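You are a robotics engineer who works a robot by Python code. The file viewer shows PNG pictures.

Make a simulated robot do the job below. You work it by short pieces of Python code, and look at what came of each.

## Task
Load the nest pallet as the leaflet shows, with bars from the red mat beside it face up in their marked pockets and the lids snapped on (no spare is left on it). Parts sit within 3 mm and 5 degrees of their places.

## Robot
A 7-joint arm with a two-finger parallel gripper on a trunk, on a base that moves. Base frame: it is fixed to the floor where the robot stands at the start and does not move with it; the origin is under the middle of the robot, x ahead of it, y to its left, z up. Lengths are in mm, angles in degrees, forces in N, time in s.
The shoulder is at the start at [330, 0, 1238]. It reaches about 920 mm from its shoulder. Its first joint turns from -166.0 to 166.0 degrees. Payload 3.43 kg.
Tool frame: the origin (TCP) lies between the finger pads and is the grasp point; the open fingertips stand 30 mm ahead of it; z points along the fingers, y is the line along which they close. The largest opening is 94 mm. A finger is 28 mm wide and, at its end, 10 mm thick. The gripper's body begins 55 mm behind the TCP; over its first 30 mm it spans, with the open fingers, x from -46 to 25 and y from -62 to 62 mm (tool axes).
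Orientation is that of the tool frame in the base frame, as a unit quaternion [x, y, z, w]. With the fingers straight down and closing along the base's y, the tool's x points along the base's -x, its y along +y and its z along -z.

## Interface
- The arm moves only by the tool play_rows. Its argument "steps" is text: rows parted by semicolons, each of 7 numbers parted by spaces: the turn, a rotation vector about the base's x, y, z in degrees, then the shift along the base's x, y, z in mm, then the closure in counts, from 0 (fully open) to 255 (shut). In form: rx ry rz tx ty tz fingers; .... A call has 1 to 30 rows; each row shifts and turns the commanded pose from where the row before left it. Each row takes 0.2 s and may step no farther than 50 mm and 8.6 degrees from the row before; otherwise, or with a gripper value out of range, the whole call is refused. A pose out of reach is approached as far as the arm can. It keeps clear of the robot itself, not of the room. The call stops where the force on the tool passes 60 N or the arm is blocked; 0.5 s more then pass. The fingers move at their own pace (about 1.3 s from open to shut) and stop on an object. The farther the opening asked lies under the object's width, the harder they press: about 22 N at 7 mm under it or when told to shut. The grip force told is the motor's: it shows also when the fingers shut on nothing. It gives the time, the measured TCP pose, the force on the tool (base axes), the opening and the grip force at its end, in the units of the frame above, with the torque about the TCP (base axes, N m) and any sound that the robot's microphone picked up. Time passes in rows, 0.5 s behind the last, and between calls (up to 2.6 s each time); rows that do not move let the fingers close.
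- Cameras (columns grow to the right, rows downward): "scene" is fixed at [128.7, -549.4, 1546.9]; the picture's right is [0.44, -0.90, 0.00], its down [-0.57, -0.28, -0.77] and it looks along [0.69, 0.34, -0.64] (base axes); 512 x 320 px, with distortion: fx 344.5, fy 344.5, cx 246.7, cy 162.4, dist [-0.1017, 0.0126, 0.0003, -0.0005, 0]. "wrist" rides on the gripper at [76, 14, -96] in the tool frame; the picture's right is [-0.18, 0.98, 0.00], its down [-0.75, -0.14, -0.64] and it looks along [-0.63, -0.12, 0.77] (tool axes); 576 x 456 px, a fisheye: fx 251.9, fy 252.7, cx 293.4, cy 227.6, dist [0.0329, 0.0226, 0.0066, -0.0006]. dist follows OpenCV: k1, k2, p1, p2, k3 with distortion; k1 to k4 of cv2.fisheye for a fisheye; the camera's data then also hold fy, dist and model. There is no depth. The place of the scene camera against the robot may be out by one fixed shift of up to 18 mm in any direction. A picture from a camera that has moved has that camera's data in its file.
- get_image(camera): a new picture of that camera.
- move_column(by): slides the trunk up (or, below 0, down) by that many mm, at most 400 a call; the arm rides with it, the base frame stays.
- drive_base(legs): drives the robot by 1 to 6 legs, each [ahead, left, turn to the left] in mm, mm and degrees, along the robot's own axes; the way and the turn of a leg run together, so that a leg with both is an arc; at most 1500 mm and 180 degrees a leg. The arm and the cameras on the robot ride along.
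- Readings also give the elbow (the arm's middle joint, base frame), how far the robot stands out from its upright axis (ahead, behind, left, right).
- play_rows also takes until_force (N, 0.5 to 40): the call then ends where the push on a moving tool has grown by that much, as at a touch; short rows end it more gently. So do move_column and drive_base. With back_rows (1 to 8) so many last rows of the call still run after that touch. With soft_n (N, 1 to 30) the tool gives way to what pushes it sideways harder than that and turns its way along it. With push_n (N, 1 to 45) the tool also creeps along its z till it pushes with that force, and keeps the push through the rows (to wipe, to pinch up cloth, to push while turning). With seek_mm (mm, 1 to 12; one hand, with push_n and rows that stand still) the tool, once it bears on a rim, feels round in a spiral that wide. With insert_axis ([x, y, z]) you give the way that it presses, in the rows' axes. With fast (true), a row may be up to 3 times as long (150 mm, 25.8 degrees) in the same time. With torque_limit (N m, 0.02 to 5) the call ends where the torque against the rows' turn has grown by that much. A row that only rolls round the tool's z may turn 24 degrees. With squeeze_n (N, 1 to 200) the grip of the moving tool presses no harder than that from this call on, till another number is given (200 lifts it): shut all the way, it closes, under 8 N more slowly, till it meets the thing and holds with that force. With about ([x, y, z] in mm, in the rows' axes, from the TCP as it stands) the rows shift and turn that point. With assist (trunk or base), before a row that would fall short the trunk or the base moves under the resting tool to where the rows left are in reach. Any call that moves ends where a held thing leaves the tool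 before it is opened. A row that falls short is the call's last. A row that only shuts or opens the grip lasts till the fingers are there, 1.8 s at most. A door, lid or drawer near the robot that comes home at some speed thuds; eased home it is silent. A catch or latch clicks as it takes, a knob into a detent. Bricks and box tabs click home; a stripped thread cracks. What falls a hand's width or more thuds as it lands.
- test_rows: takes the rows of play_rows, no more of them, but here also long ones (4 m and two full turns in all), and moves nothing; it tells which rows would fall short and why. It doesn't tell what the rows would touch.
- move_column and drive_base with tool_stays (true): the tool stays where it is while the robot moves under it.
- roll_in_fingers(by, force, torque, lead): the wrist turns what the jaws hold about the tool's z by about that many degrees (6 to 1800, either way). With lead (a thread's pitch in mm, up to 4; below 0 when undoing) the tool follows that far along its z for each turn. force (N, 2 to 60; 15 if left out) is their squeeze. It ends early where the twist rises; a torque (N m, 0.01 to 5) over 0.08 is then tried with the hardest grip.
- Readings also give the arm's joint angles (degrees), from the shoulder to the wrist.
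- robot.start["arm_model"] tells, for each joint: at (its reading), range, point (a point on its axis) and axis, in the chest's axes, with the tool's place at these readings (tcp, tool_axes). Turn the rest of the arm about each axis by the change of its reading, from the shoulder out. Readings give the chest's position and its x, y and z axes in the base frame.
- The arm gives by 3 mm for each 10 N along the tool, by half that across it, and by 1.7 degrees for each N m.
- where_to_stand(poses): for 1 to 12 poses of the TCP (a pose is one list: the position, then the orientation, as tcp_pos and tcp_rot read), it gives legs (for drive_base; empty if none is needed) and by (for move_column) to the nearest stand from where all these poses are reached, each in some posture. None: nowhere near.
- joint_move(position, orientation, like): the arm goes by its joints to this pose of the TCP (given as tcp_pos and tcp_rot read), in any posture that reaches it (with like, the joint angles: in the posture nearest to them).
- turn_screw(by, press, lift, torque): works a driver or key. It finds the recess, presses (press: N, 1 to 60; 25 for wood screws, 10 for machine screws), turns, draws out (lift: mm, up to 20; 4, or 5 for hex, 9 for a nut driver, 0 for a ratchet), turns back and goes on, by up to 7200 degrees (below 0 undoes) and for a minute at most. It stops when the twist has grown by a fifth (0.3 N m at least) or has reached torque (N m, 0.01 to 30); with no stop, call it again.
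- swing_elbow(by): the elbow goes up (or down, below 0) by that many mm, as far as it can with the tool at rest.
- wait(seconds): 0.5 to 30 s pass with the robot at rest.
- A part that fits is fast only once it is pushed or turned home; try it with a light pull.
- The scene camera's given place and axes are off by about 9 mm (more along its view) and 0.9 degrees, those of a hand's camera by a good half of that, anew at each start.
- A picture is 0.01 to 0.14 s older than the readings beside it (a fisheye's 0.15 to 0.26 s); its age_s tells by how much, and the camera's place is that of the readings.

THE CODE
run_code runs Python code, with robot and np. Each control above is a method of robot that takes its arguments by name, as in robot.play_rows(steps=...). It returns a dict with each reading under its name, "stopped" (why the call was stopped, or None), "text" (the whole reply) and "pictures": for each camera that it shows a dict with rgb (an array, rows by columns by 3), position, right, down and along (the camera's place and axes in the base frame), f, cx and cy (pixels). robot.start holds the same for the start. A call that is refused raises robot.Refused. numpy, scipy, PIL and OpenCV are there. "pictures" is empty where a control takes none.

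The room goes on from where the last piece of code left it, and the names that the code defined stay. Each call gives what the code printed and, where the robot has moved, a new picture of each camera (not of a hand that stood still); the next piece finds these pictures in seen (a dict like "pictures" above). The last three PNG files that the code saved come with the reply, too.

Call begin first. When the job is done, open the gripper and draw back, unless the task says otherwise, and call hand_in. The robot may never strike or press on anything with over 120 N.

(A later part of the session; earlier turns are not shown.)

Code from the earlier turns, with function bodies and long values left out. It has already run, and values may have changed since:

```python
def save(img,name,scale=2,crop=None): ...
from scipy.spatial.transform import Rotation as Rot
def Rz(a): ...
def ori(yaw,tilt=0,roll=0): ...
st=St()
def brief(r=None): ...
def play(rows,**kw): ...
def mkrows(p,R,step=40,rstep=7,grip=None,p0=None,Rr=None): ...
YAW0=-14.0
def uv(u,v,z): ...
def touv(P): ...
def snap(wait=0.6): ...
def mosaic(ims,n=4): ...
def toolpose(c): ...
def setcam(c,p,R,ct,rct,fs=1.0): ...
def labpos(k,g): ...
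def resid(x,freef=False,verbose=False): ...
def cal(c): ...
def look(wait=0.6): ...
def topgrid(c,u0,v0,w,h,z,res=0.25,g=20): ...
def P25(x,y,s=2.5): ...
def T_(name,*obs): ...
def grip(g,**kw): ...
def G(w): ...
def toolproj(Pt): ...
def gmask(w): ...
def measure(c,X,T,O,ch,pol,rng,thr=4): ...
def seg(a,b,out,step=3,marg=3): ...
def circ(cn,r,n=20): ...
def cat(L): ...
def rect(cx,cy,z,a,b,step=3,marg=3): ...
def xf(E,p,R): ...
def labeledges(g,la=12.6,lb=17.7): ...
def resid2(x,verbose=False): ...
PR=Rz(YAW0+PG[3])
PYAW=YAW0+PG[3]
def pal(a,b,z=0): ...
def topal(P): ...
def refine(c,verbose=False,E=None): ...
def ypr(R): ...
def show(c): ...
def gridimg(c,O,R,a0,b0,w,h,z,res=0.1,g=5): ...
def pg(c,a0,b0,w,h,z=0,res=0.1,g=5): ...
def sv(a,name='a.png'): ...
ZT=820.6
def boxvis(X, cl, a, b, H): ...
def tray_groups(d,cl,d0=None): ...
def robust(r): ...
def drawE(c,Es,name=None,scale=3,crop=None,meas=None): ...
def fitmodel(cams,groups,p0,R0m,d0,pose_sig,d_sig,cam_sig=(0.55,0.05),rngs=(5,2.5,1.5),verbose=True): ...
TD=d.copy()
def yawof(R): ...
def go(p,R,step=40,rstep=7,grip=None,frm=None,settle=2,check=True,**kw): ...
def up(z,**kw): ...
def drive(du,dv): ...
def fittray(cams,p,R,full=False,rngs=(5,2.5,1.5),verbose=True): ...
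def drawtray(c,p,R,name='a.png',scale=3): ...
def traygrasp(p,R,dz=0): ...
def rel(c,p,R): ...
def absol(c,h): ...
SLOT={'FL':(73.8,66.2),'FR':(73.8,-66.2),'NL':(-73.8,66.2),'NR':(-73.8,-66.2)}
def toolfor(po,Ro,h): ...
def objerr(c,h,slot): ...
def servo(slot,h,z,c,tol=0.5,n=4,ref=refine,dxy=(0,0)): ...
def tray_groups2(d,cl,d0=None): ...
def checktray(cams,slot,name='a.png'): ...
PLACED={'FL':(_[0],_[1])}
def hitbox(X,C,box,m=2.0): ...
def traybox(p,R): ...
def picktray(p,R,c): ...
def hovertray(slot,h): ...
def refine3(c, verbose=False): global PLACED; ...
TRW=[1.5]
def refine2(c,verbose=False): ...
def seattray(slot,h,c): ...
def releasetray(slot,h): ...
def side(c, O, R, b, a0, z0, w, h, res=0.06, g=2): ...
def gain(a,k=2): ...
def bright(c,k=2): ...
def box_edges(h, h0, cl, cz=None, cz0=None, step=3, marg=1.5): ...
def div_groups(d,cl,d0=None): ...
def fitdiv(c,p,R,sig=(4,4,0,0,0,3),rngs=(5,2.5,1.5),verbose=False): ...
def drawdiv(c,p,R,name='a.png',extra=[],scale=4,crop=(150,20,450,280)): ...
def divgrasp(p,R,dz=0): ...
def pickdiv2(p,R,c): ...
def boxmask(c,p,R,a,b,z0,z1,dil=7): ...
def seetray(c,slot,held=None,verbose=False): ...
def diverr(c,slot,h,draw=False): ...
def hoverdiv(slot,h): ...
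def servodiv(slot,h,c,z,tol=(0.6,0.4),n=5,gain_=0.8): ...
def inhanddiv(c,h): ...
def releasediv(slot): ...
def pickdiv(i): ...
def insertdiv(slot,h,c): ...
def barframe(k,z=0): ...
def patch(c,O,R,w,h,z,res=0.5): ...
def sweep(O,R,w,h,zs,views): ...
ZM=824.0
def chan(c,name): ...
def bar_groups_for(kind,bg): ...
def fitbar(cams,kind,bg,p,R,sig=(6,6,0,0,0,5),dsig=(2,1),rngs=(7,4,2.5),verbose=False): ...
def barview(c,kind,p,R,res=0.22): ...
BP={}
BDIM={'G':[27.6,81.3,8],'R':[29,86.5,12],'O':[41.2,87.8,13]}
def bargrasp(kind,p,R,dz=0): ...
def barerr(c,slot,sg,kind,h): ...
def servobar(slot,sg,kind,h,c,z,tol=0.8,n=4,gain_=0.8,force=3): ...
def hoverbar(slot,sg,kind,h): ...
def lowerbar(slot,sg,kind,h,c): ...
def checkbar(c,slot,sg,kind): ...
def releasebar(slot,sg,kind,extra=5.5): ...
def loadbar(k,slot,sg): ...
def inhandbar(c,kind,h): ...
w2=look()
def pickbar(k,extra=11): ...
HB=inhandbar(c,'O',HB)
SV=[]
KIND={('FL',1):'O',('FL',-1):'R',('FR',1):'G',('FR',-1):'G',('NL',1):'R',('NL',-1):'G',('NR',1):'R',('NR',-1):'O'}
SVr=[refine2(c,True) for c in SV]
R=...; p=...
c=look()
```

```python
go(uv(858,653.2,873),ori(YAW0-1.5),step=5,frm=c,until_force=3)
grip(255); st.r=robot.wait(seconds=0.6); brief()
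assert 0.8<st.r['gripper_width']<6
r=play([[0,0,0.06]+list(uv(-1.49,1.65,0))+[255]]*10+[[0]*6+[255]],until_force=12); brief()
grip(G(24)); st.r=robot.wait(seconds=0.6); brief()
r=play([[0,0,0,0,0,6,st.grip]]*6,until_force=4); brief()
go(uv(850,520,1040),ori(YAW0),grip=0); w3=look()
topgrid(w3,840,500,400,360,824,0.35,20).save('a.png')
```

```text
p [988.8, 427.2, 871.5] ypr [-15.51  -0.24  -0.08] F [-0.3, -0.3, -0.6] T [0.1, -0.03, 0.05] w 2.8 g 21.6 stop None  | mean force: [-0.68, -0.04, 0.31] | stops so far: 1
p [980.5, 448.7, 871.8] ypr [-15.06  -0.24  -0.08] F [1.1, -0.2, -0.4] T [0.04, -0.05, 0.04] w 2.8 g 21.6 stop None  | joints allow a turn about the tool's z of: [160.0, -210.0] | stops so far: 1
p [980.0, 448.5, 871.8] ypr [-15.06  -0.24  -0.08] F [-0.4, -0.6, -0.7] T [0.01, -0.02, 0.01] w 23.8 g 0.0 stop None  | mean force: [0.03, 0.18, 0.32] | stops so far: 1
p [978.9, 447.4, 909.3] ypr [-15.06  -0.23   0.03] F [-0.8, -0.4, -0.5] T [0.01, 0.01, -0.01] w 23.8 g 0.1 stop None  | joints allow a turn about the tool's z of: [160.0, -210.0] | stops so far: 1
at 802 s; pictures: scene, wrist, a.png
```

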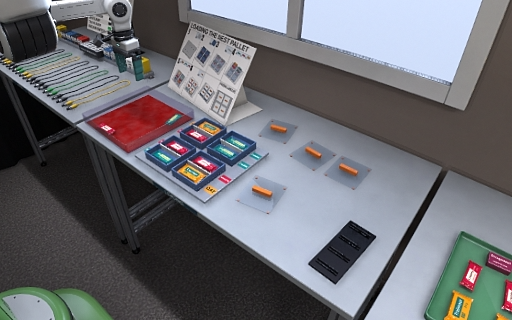

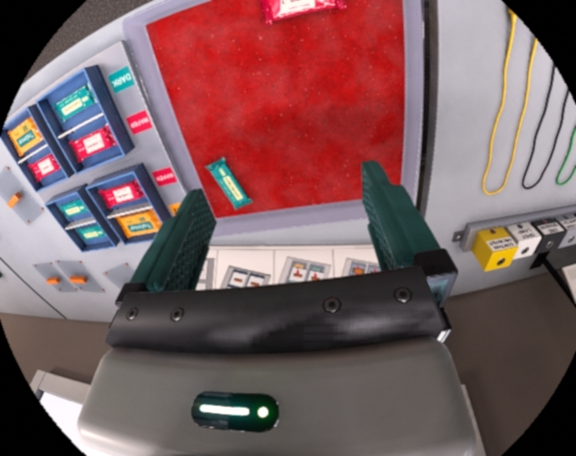

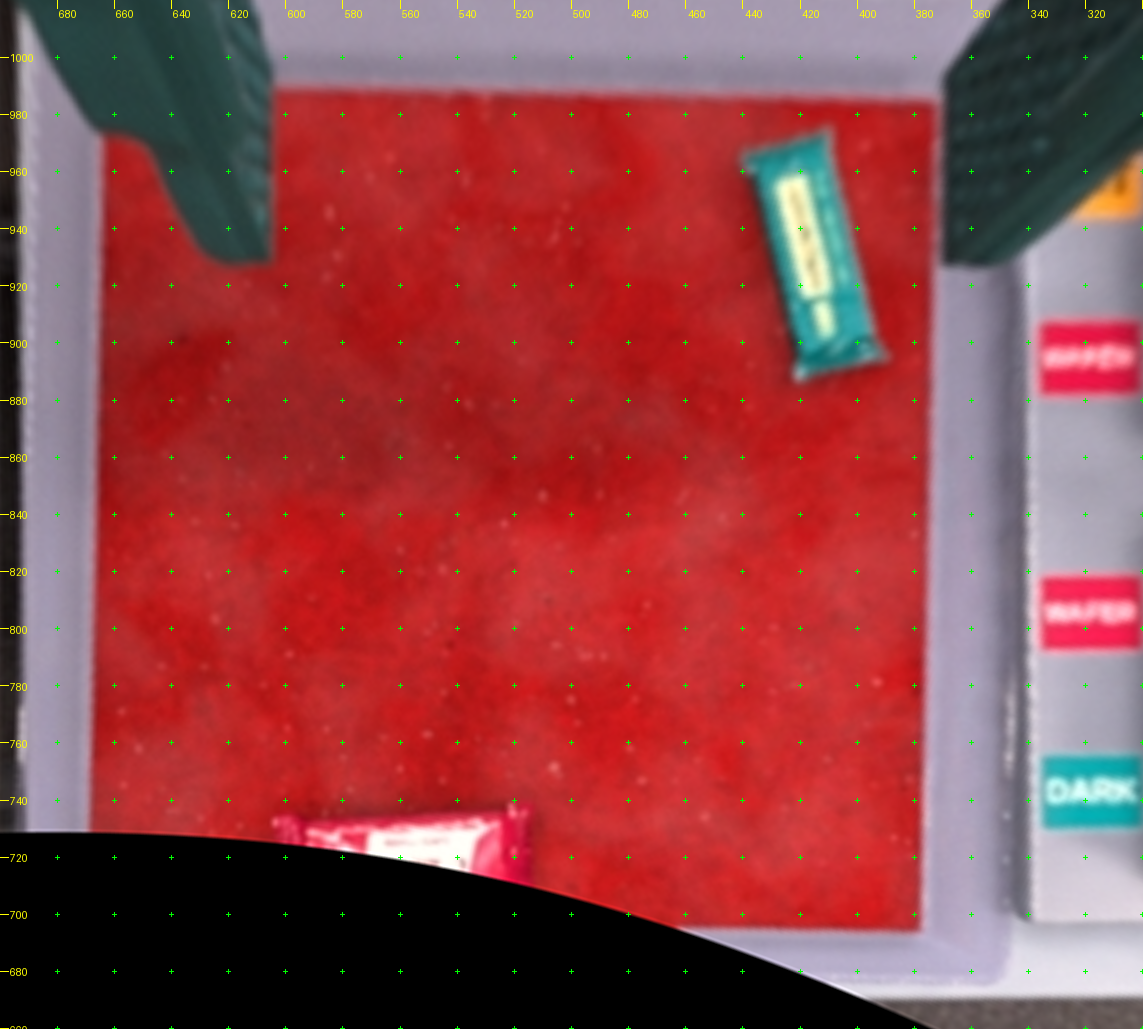

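```python
go(uv(850,380,1020),ori(YAW0-45))
drive(30,-330)
go(uv(860,-80,950),ori(YAW0)); l1=look(); print(st.r['joint angles'])
go(uv(830,-100,930),ori(YAW0-90)); l2=look()
go(uv(800,-150,915),ori(YAW0-90)); l3=look()
go(uv(770,-85,905),ori(YAW0,20)); l4=look(); print(st.r['joint angles'])
topgrid(l1,835,-80,170,170,832,0.15,10).save('a1.png'); topgrid(l2,835,-80,170,170,832,0.15,10).save('a2.png')
save(l4['rgb'],'a3.png',4,(140,60,460,290))
```

```text
shoulder [ 522.07  -27.11 1307.8 ] [181.0, -68.8, -14.3] None
[-56.2, 65.6, 99.3, 117.7, -64.5, -93.5, -63.0]
[-74.9, 53.1, 120.0, 141.4, -26.5, -96.1, -68.4]
at 818 s; pictures: scene, wrist, a1.png, a2.png, a3.png
```

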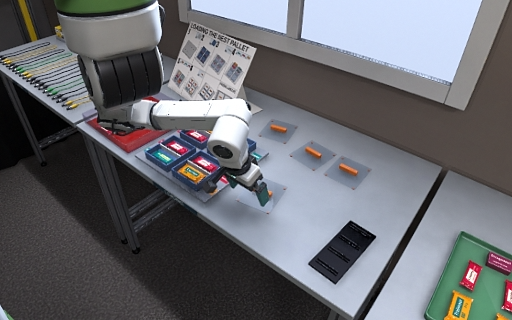

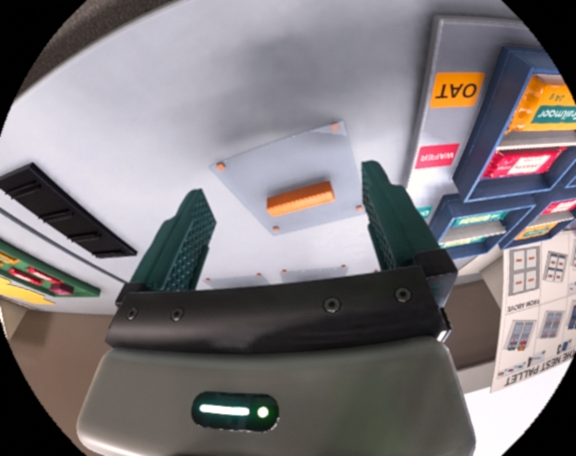

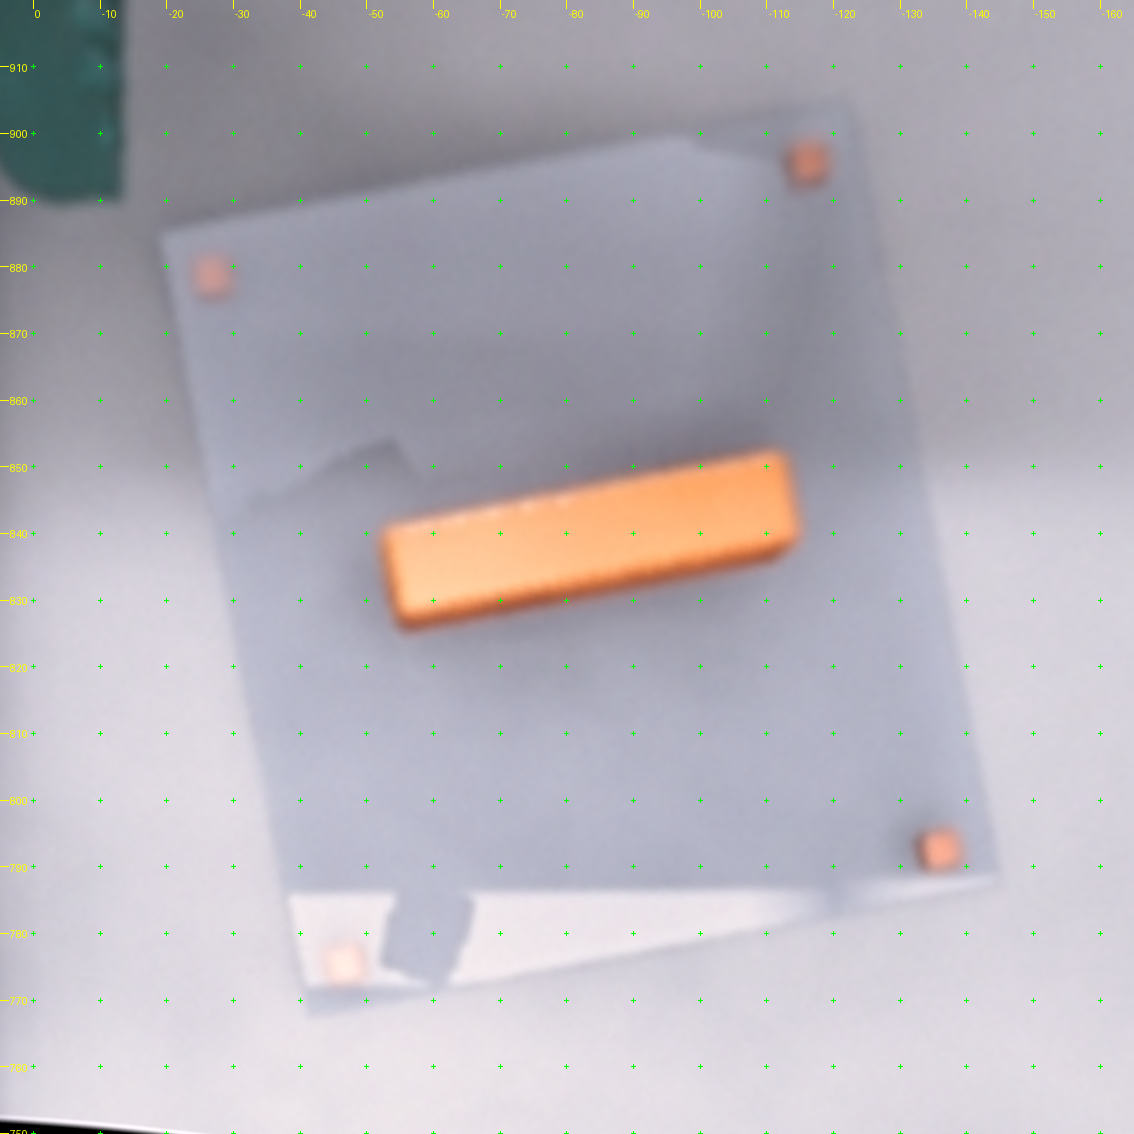

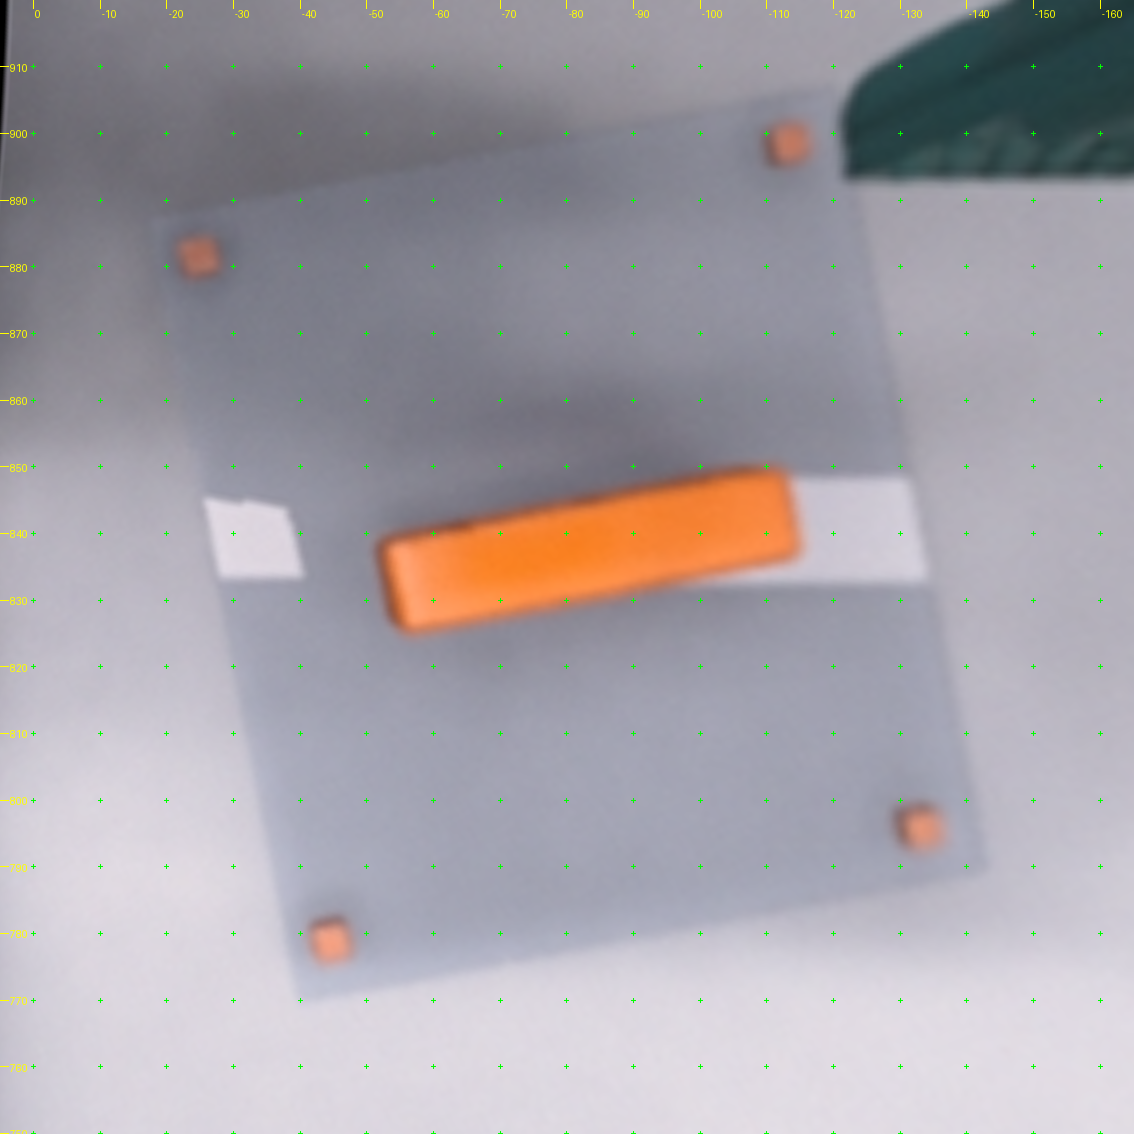

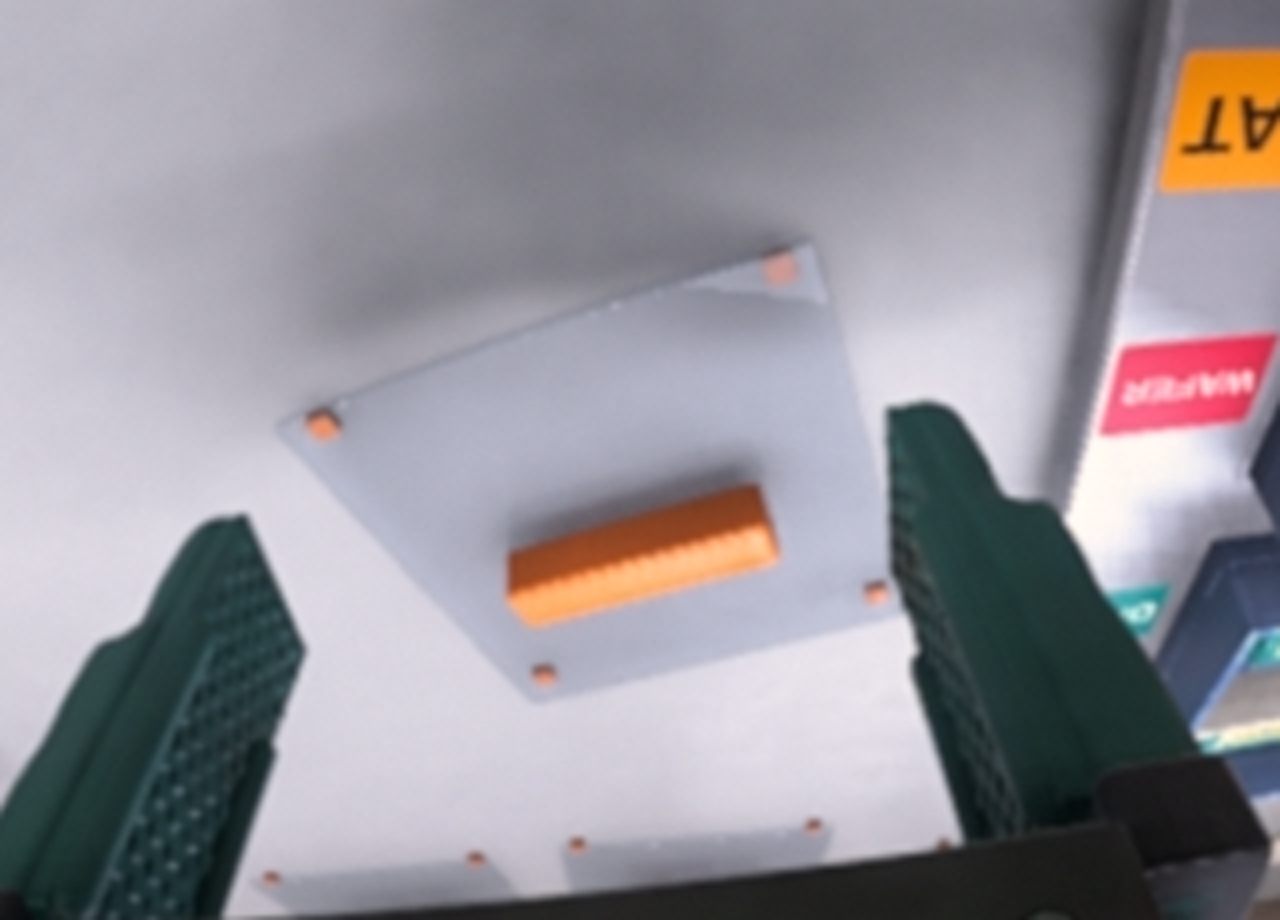

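```python
def lid_groups(d,cl,d0=None):
    d0=d if d0 is None else d0
    px,py,pw,ph,hw,hl,hz0,hz1=d; px0,py0,pw0,ph0,hw0,hl0,hz00,hz10=d0
    sil,_=box_edges((hw/2,hl/2,(hz1-hz0)/2),(hw0/2,hl0/2,(hz10-hz00)/2),cl,(hz0+hz1)/2,(hz00+hz10)/2,step=2,marg=2.5)
    E=[]
    for sx in (1,-1):
        for sy in (1,-1):
            o=np.array([sx*px,sy*py,0]); o0=np.array([sx*px0,sy*py0,0])
            s,_=box_edges((pw/2,pw/2,ph/2),(pw0/2,pw0/2,ph0/2),cl-o0,step=0.7,marg=1.3)
            k=np.abs(s[1][:,2])<0.5
            E.append((s[0][k]+o,s[1][k],s[2][k]))
    return [(sil,'orange',-1,6),(cat(E),'orange',-1,3)]
def drawlid(c,p,R,d,name=None,scale=3,crop=(130,20,460,290),extra=[]): return drawE(c,[xf(g[0],p,R)[0] for g in lid_groups(d,(c['position']-p)@R)]+extra,name,scale,crop)
LD=[54.3,47,6,3,13,60,5,19]
p,R,d,cs=fitmodel([l1,l2,l3,l4],lid_groups,uv(837,-80,ZT),Rz(YAW0+10.7),LD,[4,4,0,0,0,3],[2,2,1,1.5,1,2,2,3],rngs=(5,3,2,1.5))
print(touv(p),yawof(R)-YAW0,d)
sv(mosaic([drawlid(c,p,R,d,scale=3,crop=(170,30,430,260)) for c in cs],2))
```

```text
fit n [[74, 80], [74, 75], [74, 60], [74, 60]] med px 0.15 sd [0.29 0.29 0.   0.   0.   0.04]
[838.45 -82.31 820.6 ] 10.860516831799394 [55.21 47.69  5.7   0.66 13.13 59.22  5.73 18.07]
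at 818 s; pictures: a.png
```

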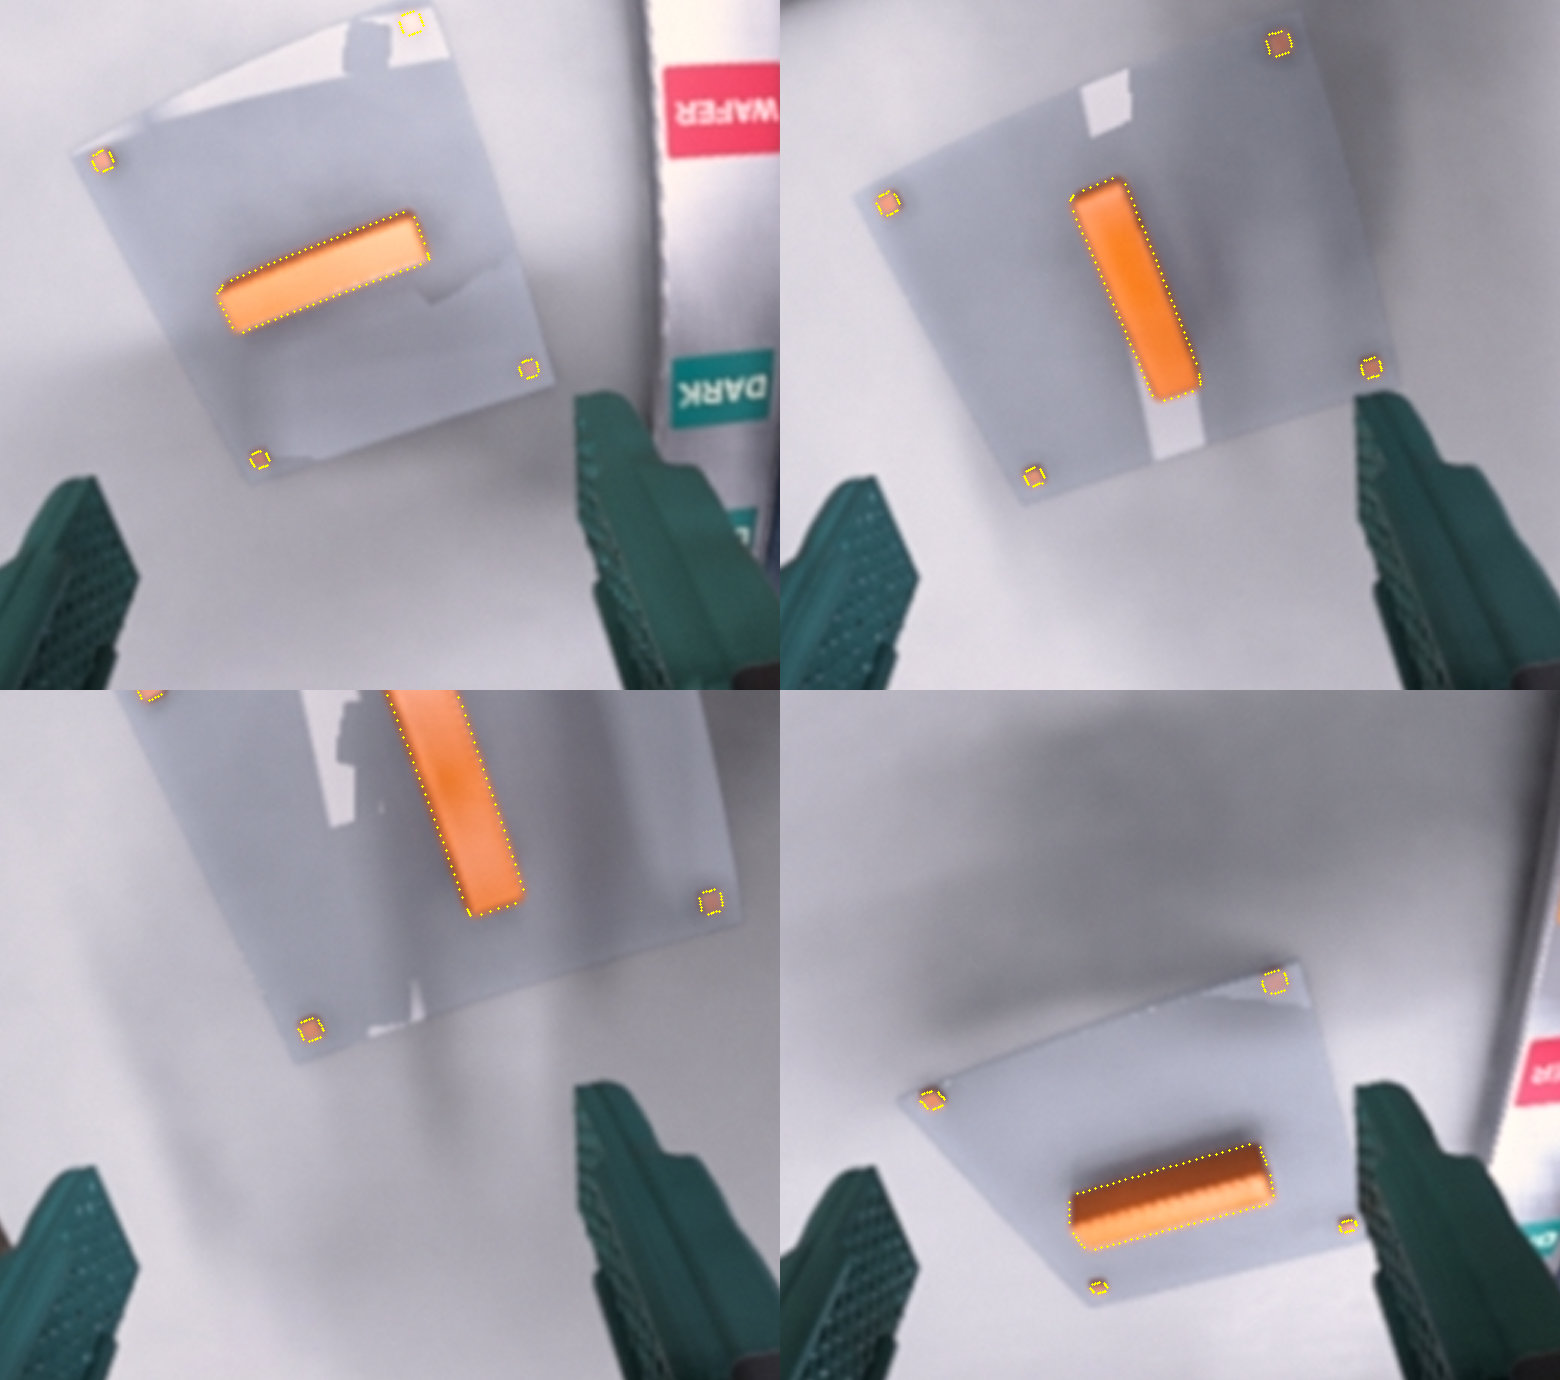

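```python
LD=d.copy(); LID={1:(p,R)}
def fitlid(c,p,R,full=False,rngs=(5,2.5,1.5),verbose=False):
    sig=[2,2,1.0,1,1,1] if full else [8,8,0,0,0,5]
    p,R,_,cs=fitmodel([c],lid_groups,p,R,LD,sig,[0]*8,cam_sig=(0,0),rngs=rngs,verbose=verbose); return p,R
def lidgrasp(p,R,dz=0): return p+[0,0,38.5+dz],ori(yawof(R)-90)
def picklid(p,R):
    go(*lidgrasp(p,R,70),grip=G(30)); st.r=robot.wait(seconds=0.5); assert abs(st.r['gripper_width']-30)<2
    go(*lidgrasp(p,R,35),step=12); c=look(); print(st.r['joint angles'])
    p,R=fitlid(c,p,R,verbose=True); print('err',lidgrasp(p,R,35)[0]-c['tp'],ypr(c['tR']),yawof(R))
    go(*lidgrasp(p,R,6),step=8,frm=c,until_force=4); c=look()
    p,R=fitlid(c,p,R); print('err',lidgrasp(p,R,6)[0]-c['tp'],ypr(c['tR']),yawof(R))
    for k in range(4):
        tp,tR=lidgrasp(p,R,0); rows=mkrows(tp,tR,3,7,None,c['tp'],c['tR']); r=play(rows+[[0]*6+[st.grip]],until_force=3)
        if r['stopped']: brief()
        c=look(); p,R=fitlid(c,p,R); e=lidgrasp(p,R,0)[0]-c['tp']; a=ypr(c['tR']); print('err',e,a,yawof(R))
        if abs(e@R[:,0])<1.2 and abs(e[2])<1.0 and abs(e@R[:,1])<1.0 and np.abs(a[1:]).max()<0.4: break
    h=rel(c,p,R)
    grip(255); st.r=robot.wait(seconds=0.6); brief()
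    assert 9<st.r['gripper_width']<15
    play([[0,0,0,0,0,4,255]]*2+[[0,0,0,0,0,12,255]]*3); c=look(); brief()
    h=(np.array([h[0][0],0,h[0][2]]),ori(-90).T)
    p2,R2=fitlid(c,*absol(c,h),full=True,verbose=True); h2=rel(c,p2,R2); print('in hand',h[0],h2[0],Rot.from_matrix(ori(-90)@h2[1]).as_euler('ZYX',degrees=True))
    drawlid(c,p2,R2,LD,'b.png',4,(130,40,460,290))
    return h2,c
up(940)
HL,c=picklid(p,R)
```

```text
[-52.8, 72.1, 113.2, 116.7, -63.2, -78.8, 8.4]
fit n [[57, 60]] med px 0.19 sd [0.04 0.05 0.   0.   0.   0.05]
err [ 0.44 -0.46 -0.88] [-92.89   0.19  -0.04] -3.0168713392878685
err [-0.15  0.79  2.17] [-93.52   0.11  -0.07] -3.154557454615538
err [-0.12 -0.66 -0.72] [-92.93  -0.29   0.22] -3.0544753541673573
p [792.7, -281.1, 859.5] ypr [-93.    -0.32   0.17] F [-1.0, -0.1, -0.2] T [0.02, 0.03, 0.01] w 13.2 g 22.1 stop None  | mean force: [-0.16, 0.11, 0.01] | stops so far: 1
p [792.5, -281.8, 904.6] ypr [-92.92  -0.32   0.17] F [-0.4, 0.5, 0.2] T [0.01, 0.01, 0.0] w 13.2 g 21.7 stop None  | mean force: [0.05, -0.06, -0.36] | stops so far: 1
fit n [[18, 60]] med px 0.14 sd [0.05 0.06 0.14 0.15 0.19 0.05]
in hand [-0.47  0.   39.22] [-0.44 -0.26 38.34] [-0.12  0.52  0.12]
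at 831 s; pictures: scene, wrist, b.png
```

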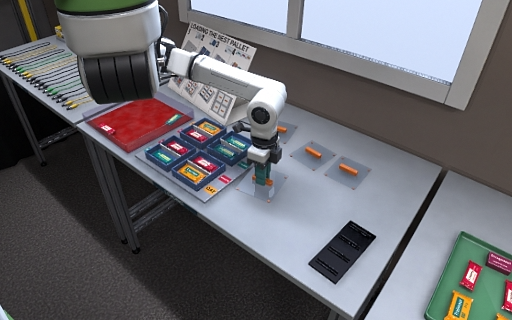

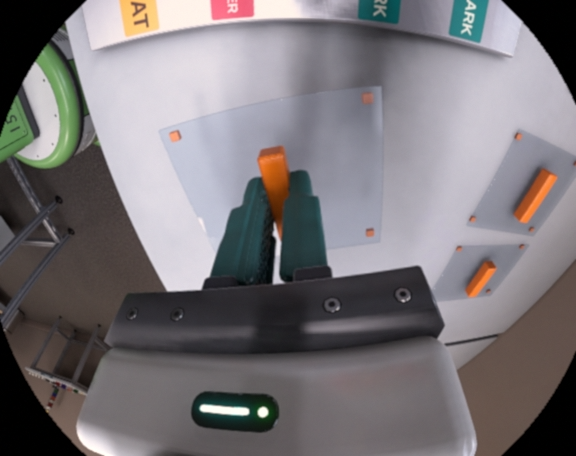

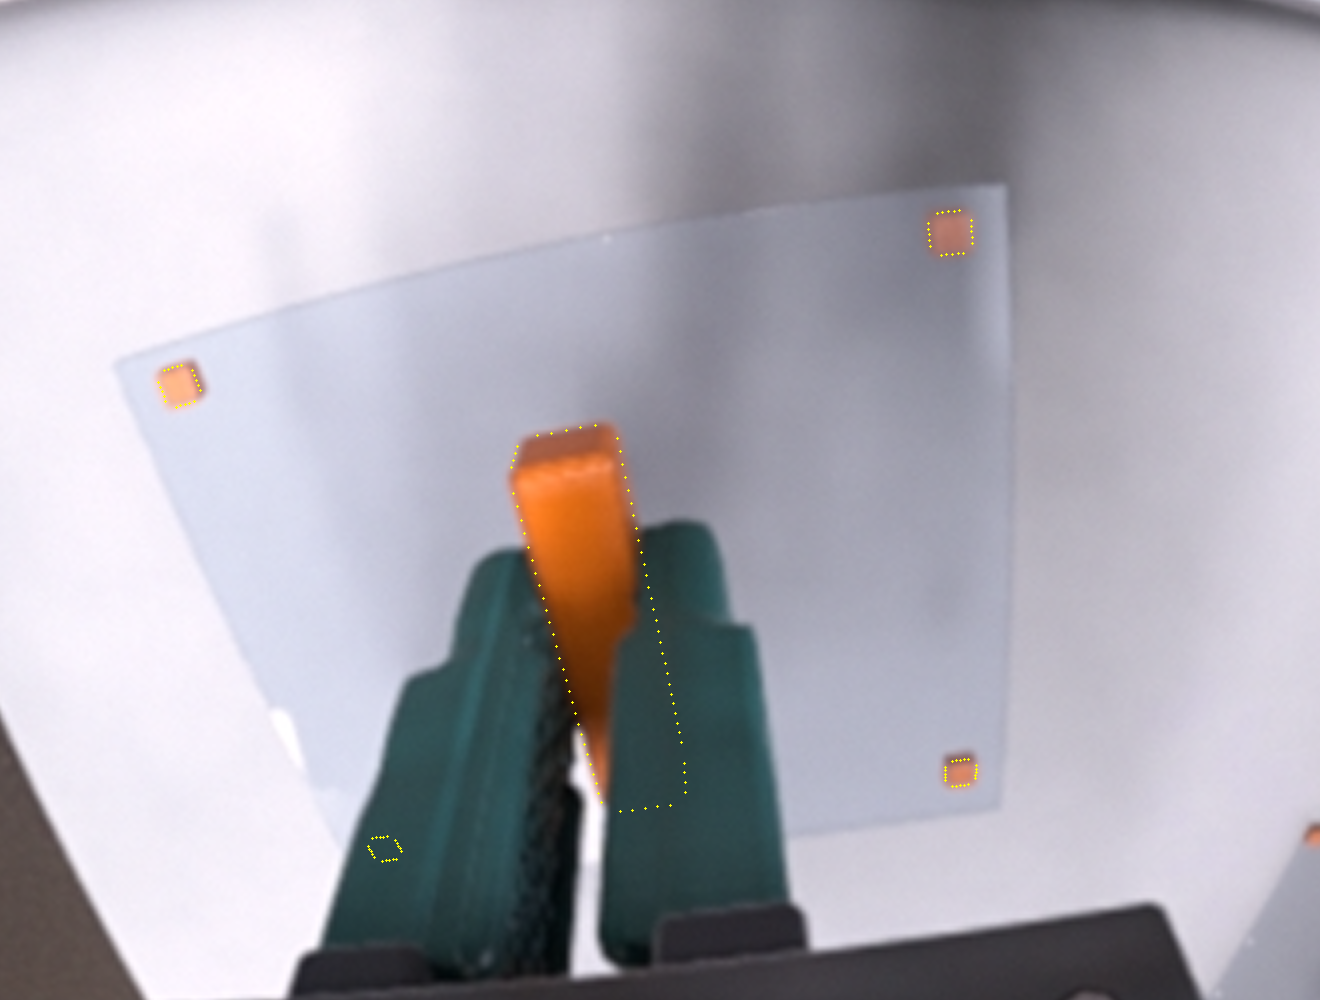

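```python
HL=(HL[0],ori(-90).T)
def lidmask(c,p,R):
    m=boxmask(c,p,R,7,30,5,19,5)
    for sx in (1,-1):
        for sy in (1,-1): m|=boxmask(c,p+R@np.array([sx*LD[0],sy*LD[1],0]),R,3,3,0,3,3)
    return m
def seetray2(c,slot,m,verbose=False):
    c=dict(c); c['mask']=gmask(c['w'])|m
    p,R=PLACED[slot]; R=Rz(yawof(R))
    p,R,_,cs=fitmodel([c],tray_groups2,p,R,TD,[1.5,1.5,0.6,0.08,0.08,0.4],[0]*7,cam_sig=(0,0),rngs=(3.0,1.5),verbose=verbose)
    return p,R
def liderr(c,slot,h,draw=False):
    pl,Rl=absol(c,h); pt,Rt=seetray2(c,slot,lidmask(c,pl,Rl),verbose=draw)
    e=(pl-pt)@Rt-[0,0,TD[2]]; a=Rot.from_matrix(Rt.T@Rl).as_euler('ZYX',degrees=True); print('lid on tray',e,a,'tray shift',(pt-PLACED[slot][0]),'tcp z %.1f'%c['tp'][2])
    if draw: drawlid(c,pl,Rl,LD,'a.png',4,(130,50,430,290),[xf(g[0],pt,Rt)[0] for g in tray_groups2(TD,(c['position']-pt)@Rt)])
    return e,a,pt,Rt
def servolid(slot,h,c,z,tol=0.45,n=5,gain_=0.8):
    e,a,pt,Rt=liderr(c,slot,h)
    for i in range(n):
        tp,tR=toolfor(pt+Rt@np.array([0,0,TD[2]+z]),Rt,h)
        d=tp-c['tp']; rv=Rot.from_matrix(tR@c['tR'].T).as_rotvec(degrees=True)
        d[:2]*=gain_; rv*=gain_; k=int(np.ceil(max(1,np.linalg.norm(d)/3)))
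        r=play([list(rv/k)+list(d/k)+[255]]*k+[[0]*6+[255]],until_force=3)
        if r['stopped']: brief()
        c=look(); e,a,pt,Rt=liderr(c,slot,h)
        if abs(e[0])<tol and abs(e[1])<tol and np.abs(a).max()<0.4 and abs(e[2]-z)<1.5: break
    return c,e
def hoverlid(slot,h):
    pt,Rt=PLACED[slot]; Rt=Rz(yawof(Rt))
    go(*toolfor(pt+[0,0,TD[2]+48],Rt,h),step=30); print(st.r['joint angles'])
    go(*toolfor(pt+[0,0,TD[2]+11],Rt,h),step=8,until_force=4); c=look()
    return c
up(950)
c=hoverlid('FL',HL)
c,e=servolid('FL',HL,c,2.5); _=liderr(c,'FL',HL,True)
```

```text
[-81.1, 82.2, 106.6, 88.7, -81.7, -73.0, 79.1]
lid on tray [ 3.16  1.92 12.  ] [ 0.19  0.3  -0.22] tray shift [-0.18 -0.07 -0.11] tcp z 909.7
lid on tray [1.1  0.84 2.08] [-0.16  0.   -0.06] tray shift [-0.24 -0.95 -0.09] tcp z 899.8
lid on tray [ 1.17 -0.65  2.57] [-0.35 -0.02  0.01] tray shift [-0.87 -0.19 -0.18] tcp z 900.2
lid on tray [0.68 0.24 3.  ] [ 0.16 -0.   -0.02] tray shift [-0.19 -0.86  0.28] tcp z 901.1
lid on tray [-0.73 -0.7   1.72] [ 0.21 -0.08  0.02] tray shift [-0.29 -0.06  0.11] tcp z 899.7
lid on tray [-0.36  1.09  3.28] [0.19 0.01 0.06] tray shift [-0.26 -0.73  0.15] tcp z 901.3
fit n [[73, 56, 31, 39]] med px 0.19 sd [0.03 0.05 0.07 0.06 0.07 0.05]
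lid on tray [-0.36  1.09  3.28] [0.19 0.01 0.06] tray shift [-0.26 -0.73  0.15] tcp z 901.3
at 844 s; pictures: scene, wrist, a.png
```

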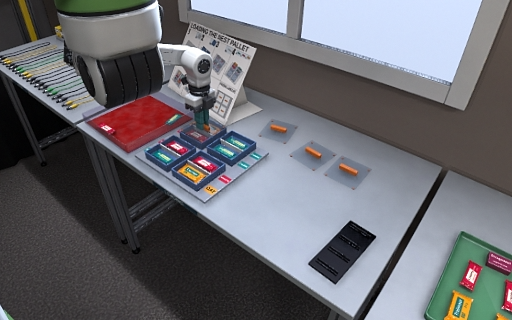

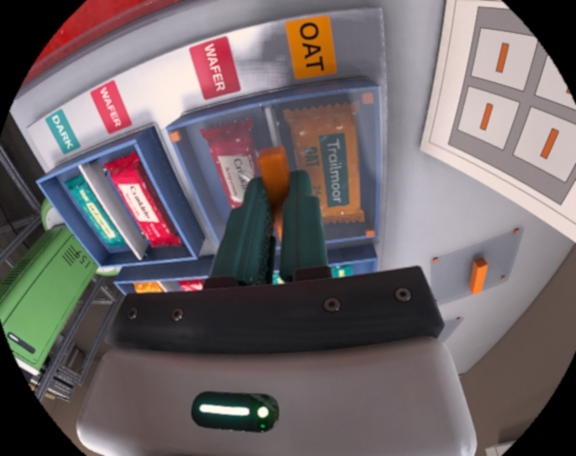

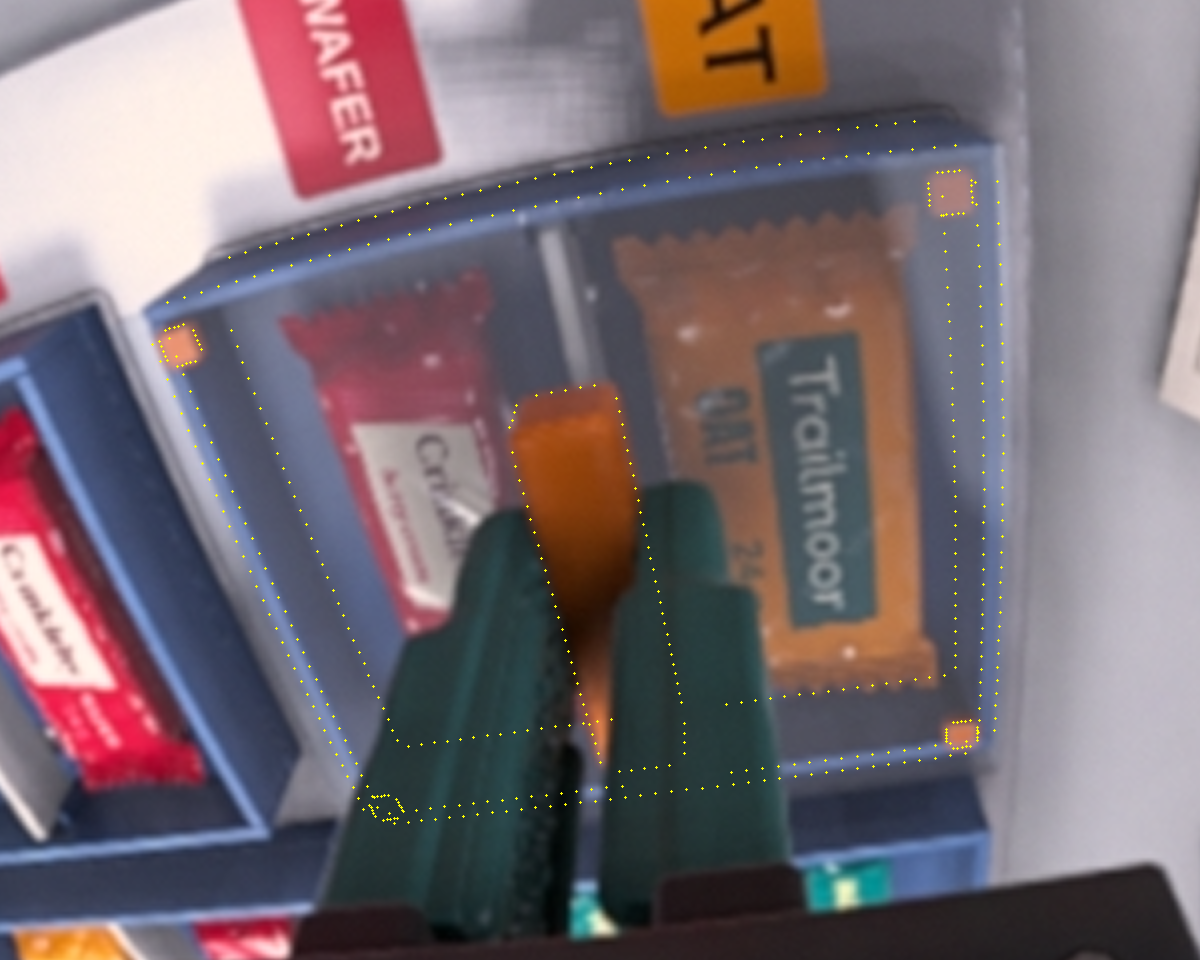

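```python
e,a,pt,Rt=liderr(c,'FL',HL)
r=play([[0,0,0]+list(Rt@np.array([-0.3*e[0],-0.3*e[1],-1.0]))+[255]]*2+[[0]*6+[255]],until_force=3); c=look(); e,a,pt,Rt=liderr(c,'FL',HL)
r=play([[0,0,0]+list(Rt@np.array([-0.25*e[0],-0.25*e[1],-0.7]))+[255]]*2+[[0,0,0,0,0,-0.7,255]]*10,until_force=3); brief(); c=look(); print(st.r['wrist_force'],st.r['wrist_torque']); e,a,pt,Rt=liderr(c,'FL',HL,True)
```

```text
lid on tray [-0.36  1.09  3.28] [0.19 0.01 0.06] tray shift [-0.26 -0.73  0.15] tcp z 901.3
lid on tray [ 0.09 -0.33  0.93] [0.22 0.01 0.04] tray shift [ 0.13 -0.82 -0.13] tcp z 898.6
p [954.6, 16.8, 895.8] ypr [-103.49   -0.39    0.13] F [-0.4, 0.6, -2.2] T [0.0, 0.01, -0.02] w 13.2 g 22.4 stop stopped in row 7: the force on the tool changed by as much as was asked; the commanded pose now lies on the row's line, as far along as the tool got  | joints allow a turn about the tool's z of: [90.0, -290.0] | heard: snap | stops so far: 1 | stopped in row 7: the force on the tool changed by as much as was asked; the commanded pose now lies on the row's line, as far along as the tool got
[0.6, 0.2, -1.4] [-0.04, -0.02, -0.02]
fit n [[73, 57, 28, 39]] med px 0.15 sd [0.03 0.05 0.06 0.06 0.07 0.05]
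lid on tray [-0.06  0.31 -1.43] [ 0.17 -0.23 -0.42] tray shift [ 0.83 -1.25 -0.24] tcp z 896.2
at 848 s; pictures: scene, wrist, a.png
```

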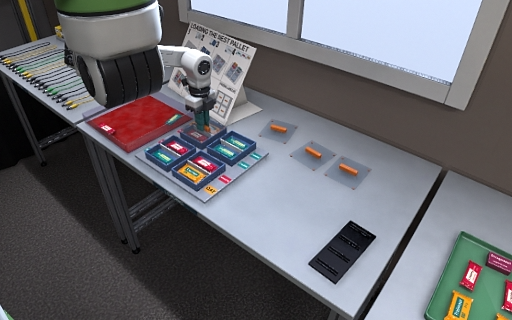

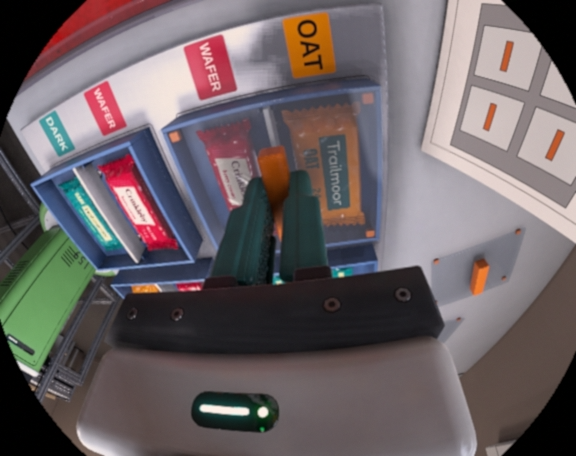

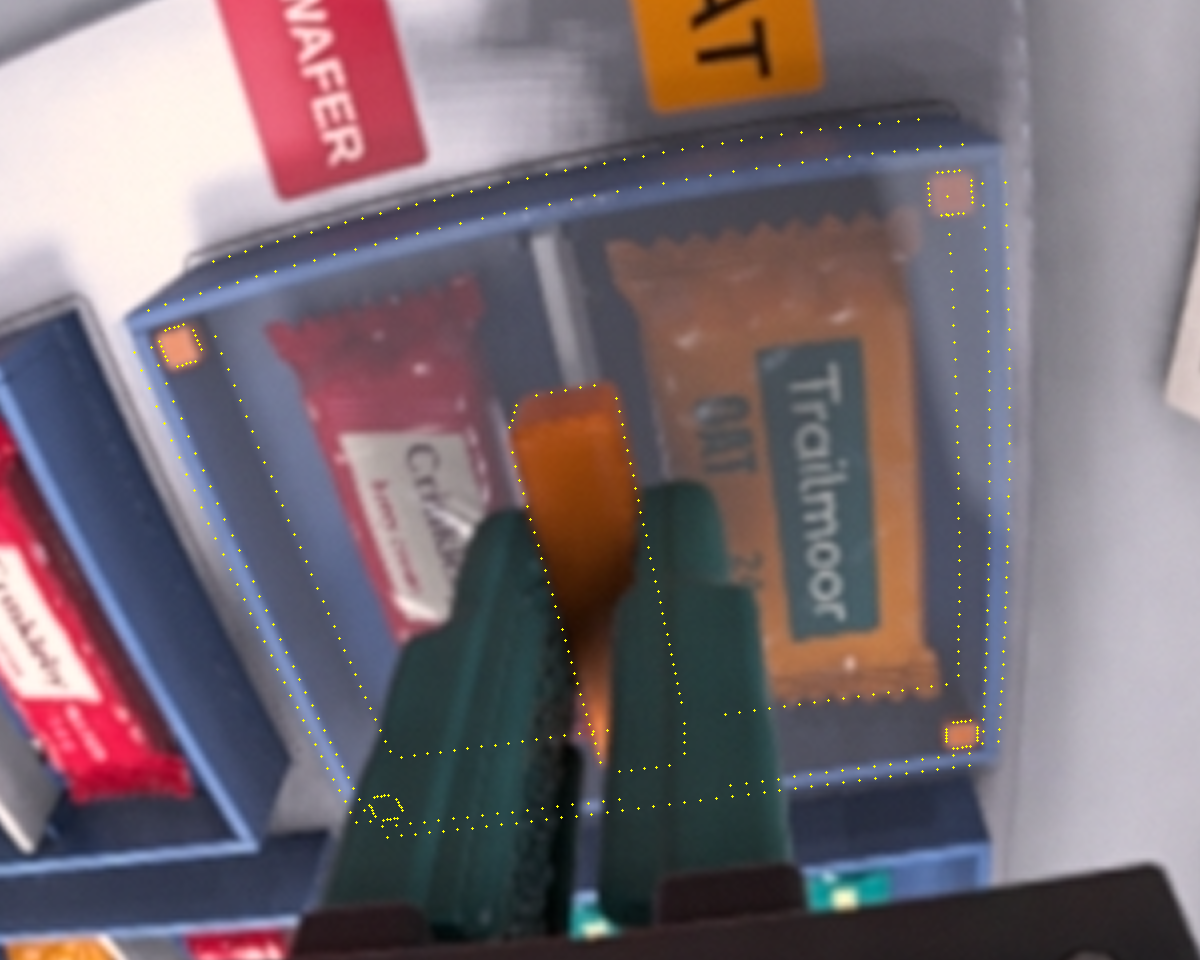

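```python
def presslid(slot,h):
    r=play([[0,0,0,0,0,-0.7,255]]*12,until_force=10); brief(); c=look(); print('F',st.r['wrist_force'],st.r['text'].split('mean force')[-1][:30]); e,a,pt,Rt=liderr(c,slot,h)
    return c,e
def releaselid(slot):
    grip(G(26)); st.r=robot.wait(seconds=0.6); brief()
    r=play([[0,0,0,0,0,4,st.grip]]*5,until_force=4)
    if r['stopped']: brief(); raise Exception('caught')
    play([[0,0,0,0,0,12,st.grip]]*2)
    pt,Rt=PLACED[slot]
    go(pt+Rt@np.array([-22,-45,125]),ori(PYAW-90),grip=G(70)); c=look()
    pl,Rl=fitlid(c,pt+[0,0,TD[2]-1.8],Rz(yawof(Rt)),full=True,rngs=(3,1.5))
    pt,Rt=seetray2(c,slot,lidmask(c,pl,Rl))
    print('LID',slot,(pl-pt)@Rt-[0,0,TD[2]],Rot.from_matrix(Rt.T@Rl).as_euler('ZYX',degrees=True))
    sv(gridimg(c,pt,Rt,0,0,140,150,TD[2],0.17,10),'c_%s.png'%slot)
c,e=presslid('FL',HL)
releaselid('FL')
```

```text
p [954.2, 16.3, 895.8] ypr [-103.4    -0.41   -0.03] F [0.4, 1.1, 0.1] T [-0.01, 0.02, 0.04] w 13.2 g 21.8 stop stopped in row 9: the force on the tool changed by as much as was asked; the commanded pose now lies on the row's line, as far along as the tool got  | joints allow a turn about the tool's z of: [90.0, -290.0] | stops so far: 1 | stopped in row 9: the force on the tool changed by as much as was asked; the commanded pose now lies on the row's line, as far along as the tool got
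F [0.7, -1.5, 0.8] : [0.04, -0.87, 1.55]
wrist_to
lid on tray [-0.1   0.32 -1.42] [ 0.15 -0.26 -0.37] tray shift [-0.24 -1.48  0.23] tcp z 896.6
p [954.2, 17.0, 895.4] ypr [-103.49   -0.41   -0.03] F [0.2, 0.4, -0.8] T [0.0, 0.0, 0.01] w 26.0 g 0.1 stop None  | mean force: [0.15, -0.14, 0.26] | stops so far: 1
LID FL [-0.06  0.09 -0.5 ] [0.07 0.1  0.08]
at 857 s; pictures: scene, wrist, c_FL.png
```

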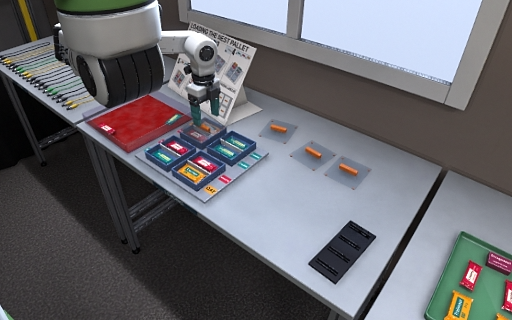

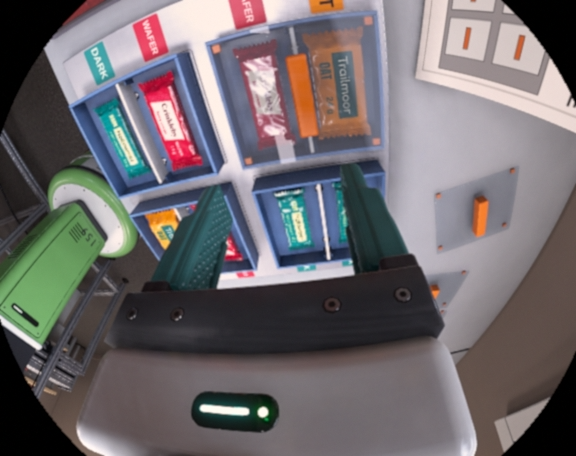

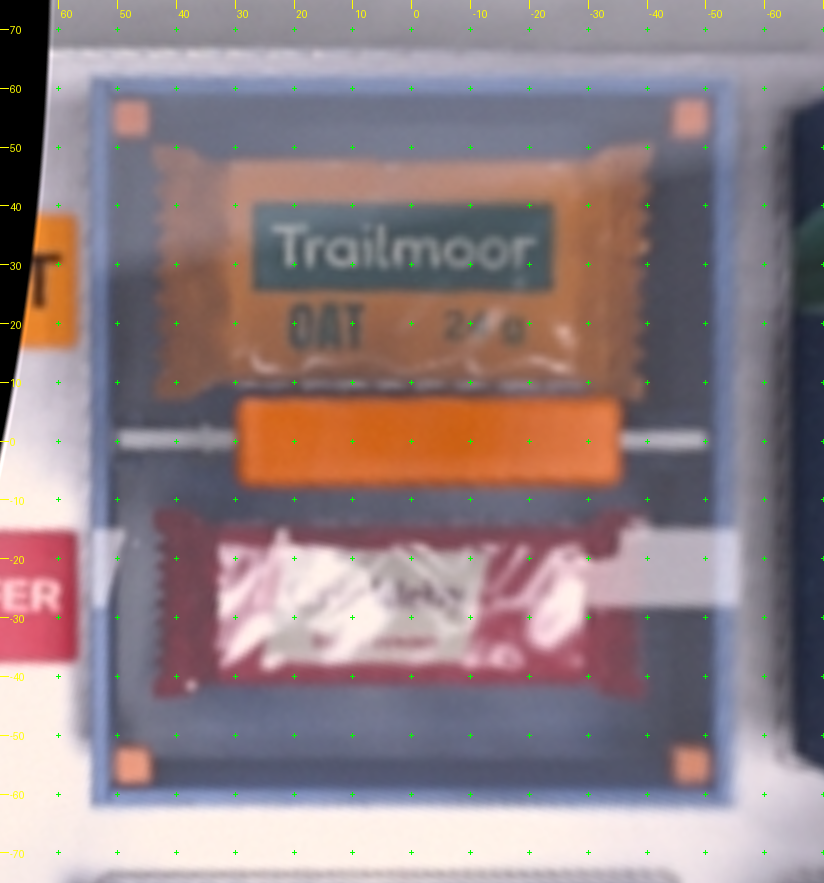

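```python
go(uv(1000,50,980),ori(YAW0-45),grip=0)
go(uv(1085,-100,1010),ori(YAW0)); c=look(); print(st.r['joint angles'])
topgrid(c,1100,-70,460,200,830,0.3,20).save('a.png')
```

```text
[-32.1, 77.8, 86.7, 71.7, -77.4, -89.4, -39.4]
at 862 s; pictures: scene, wrist, a.png
```

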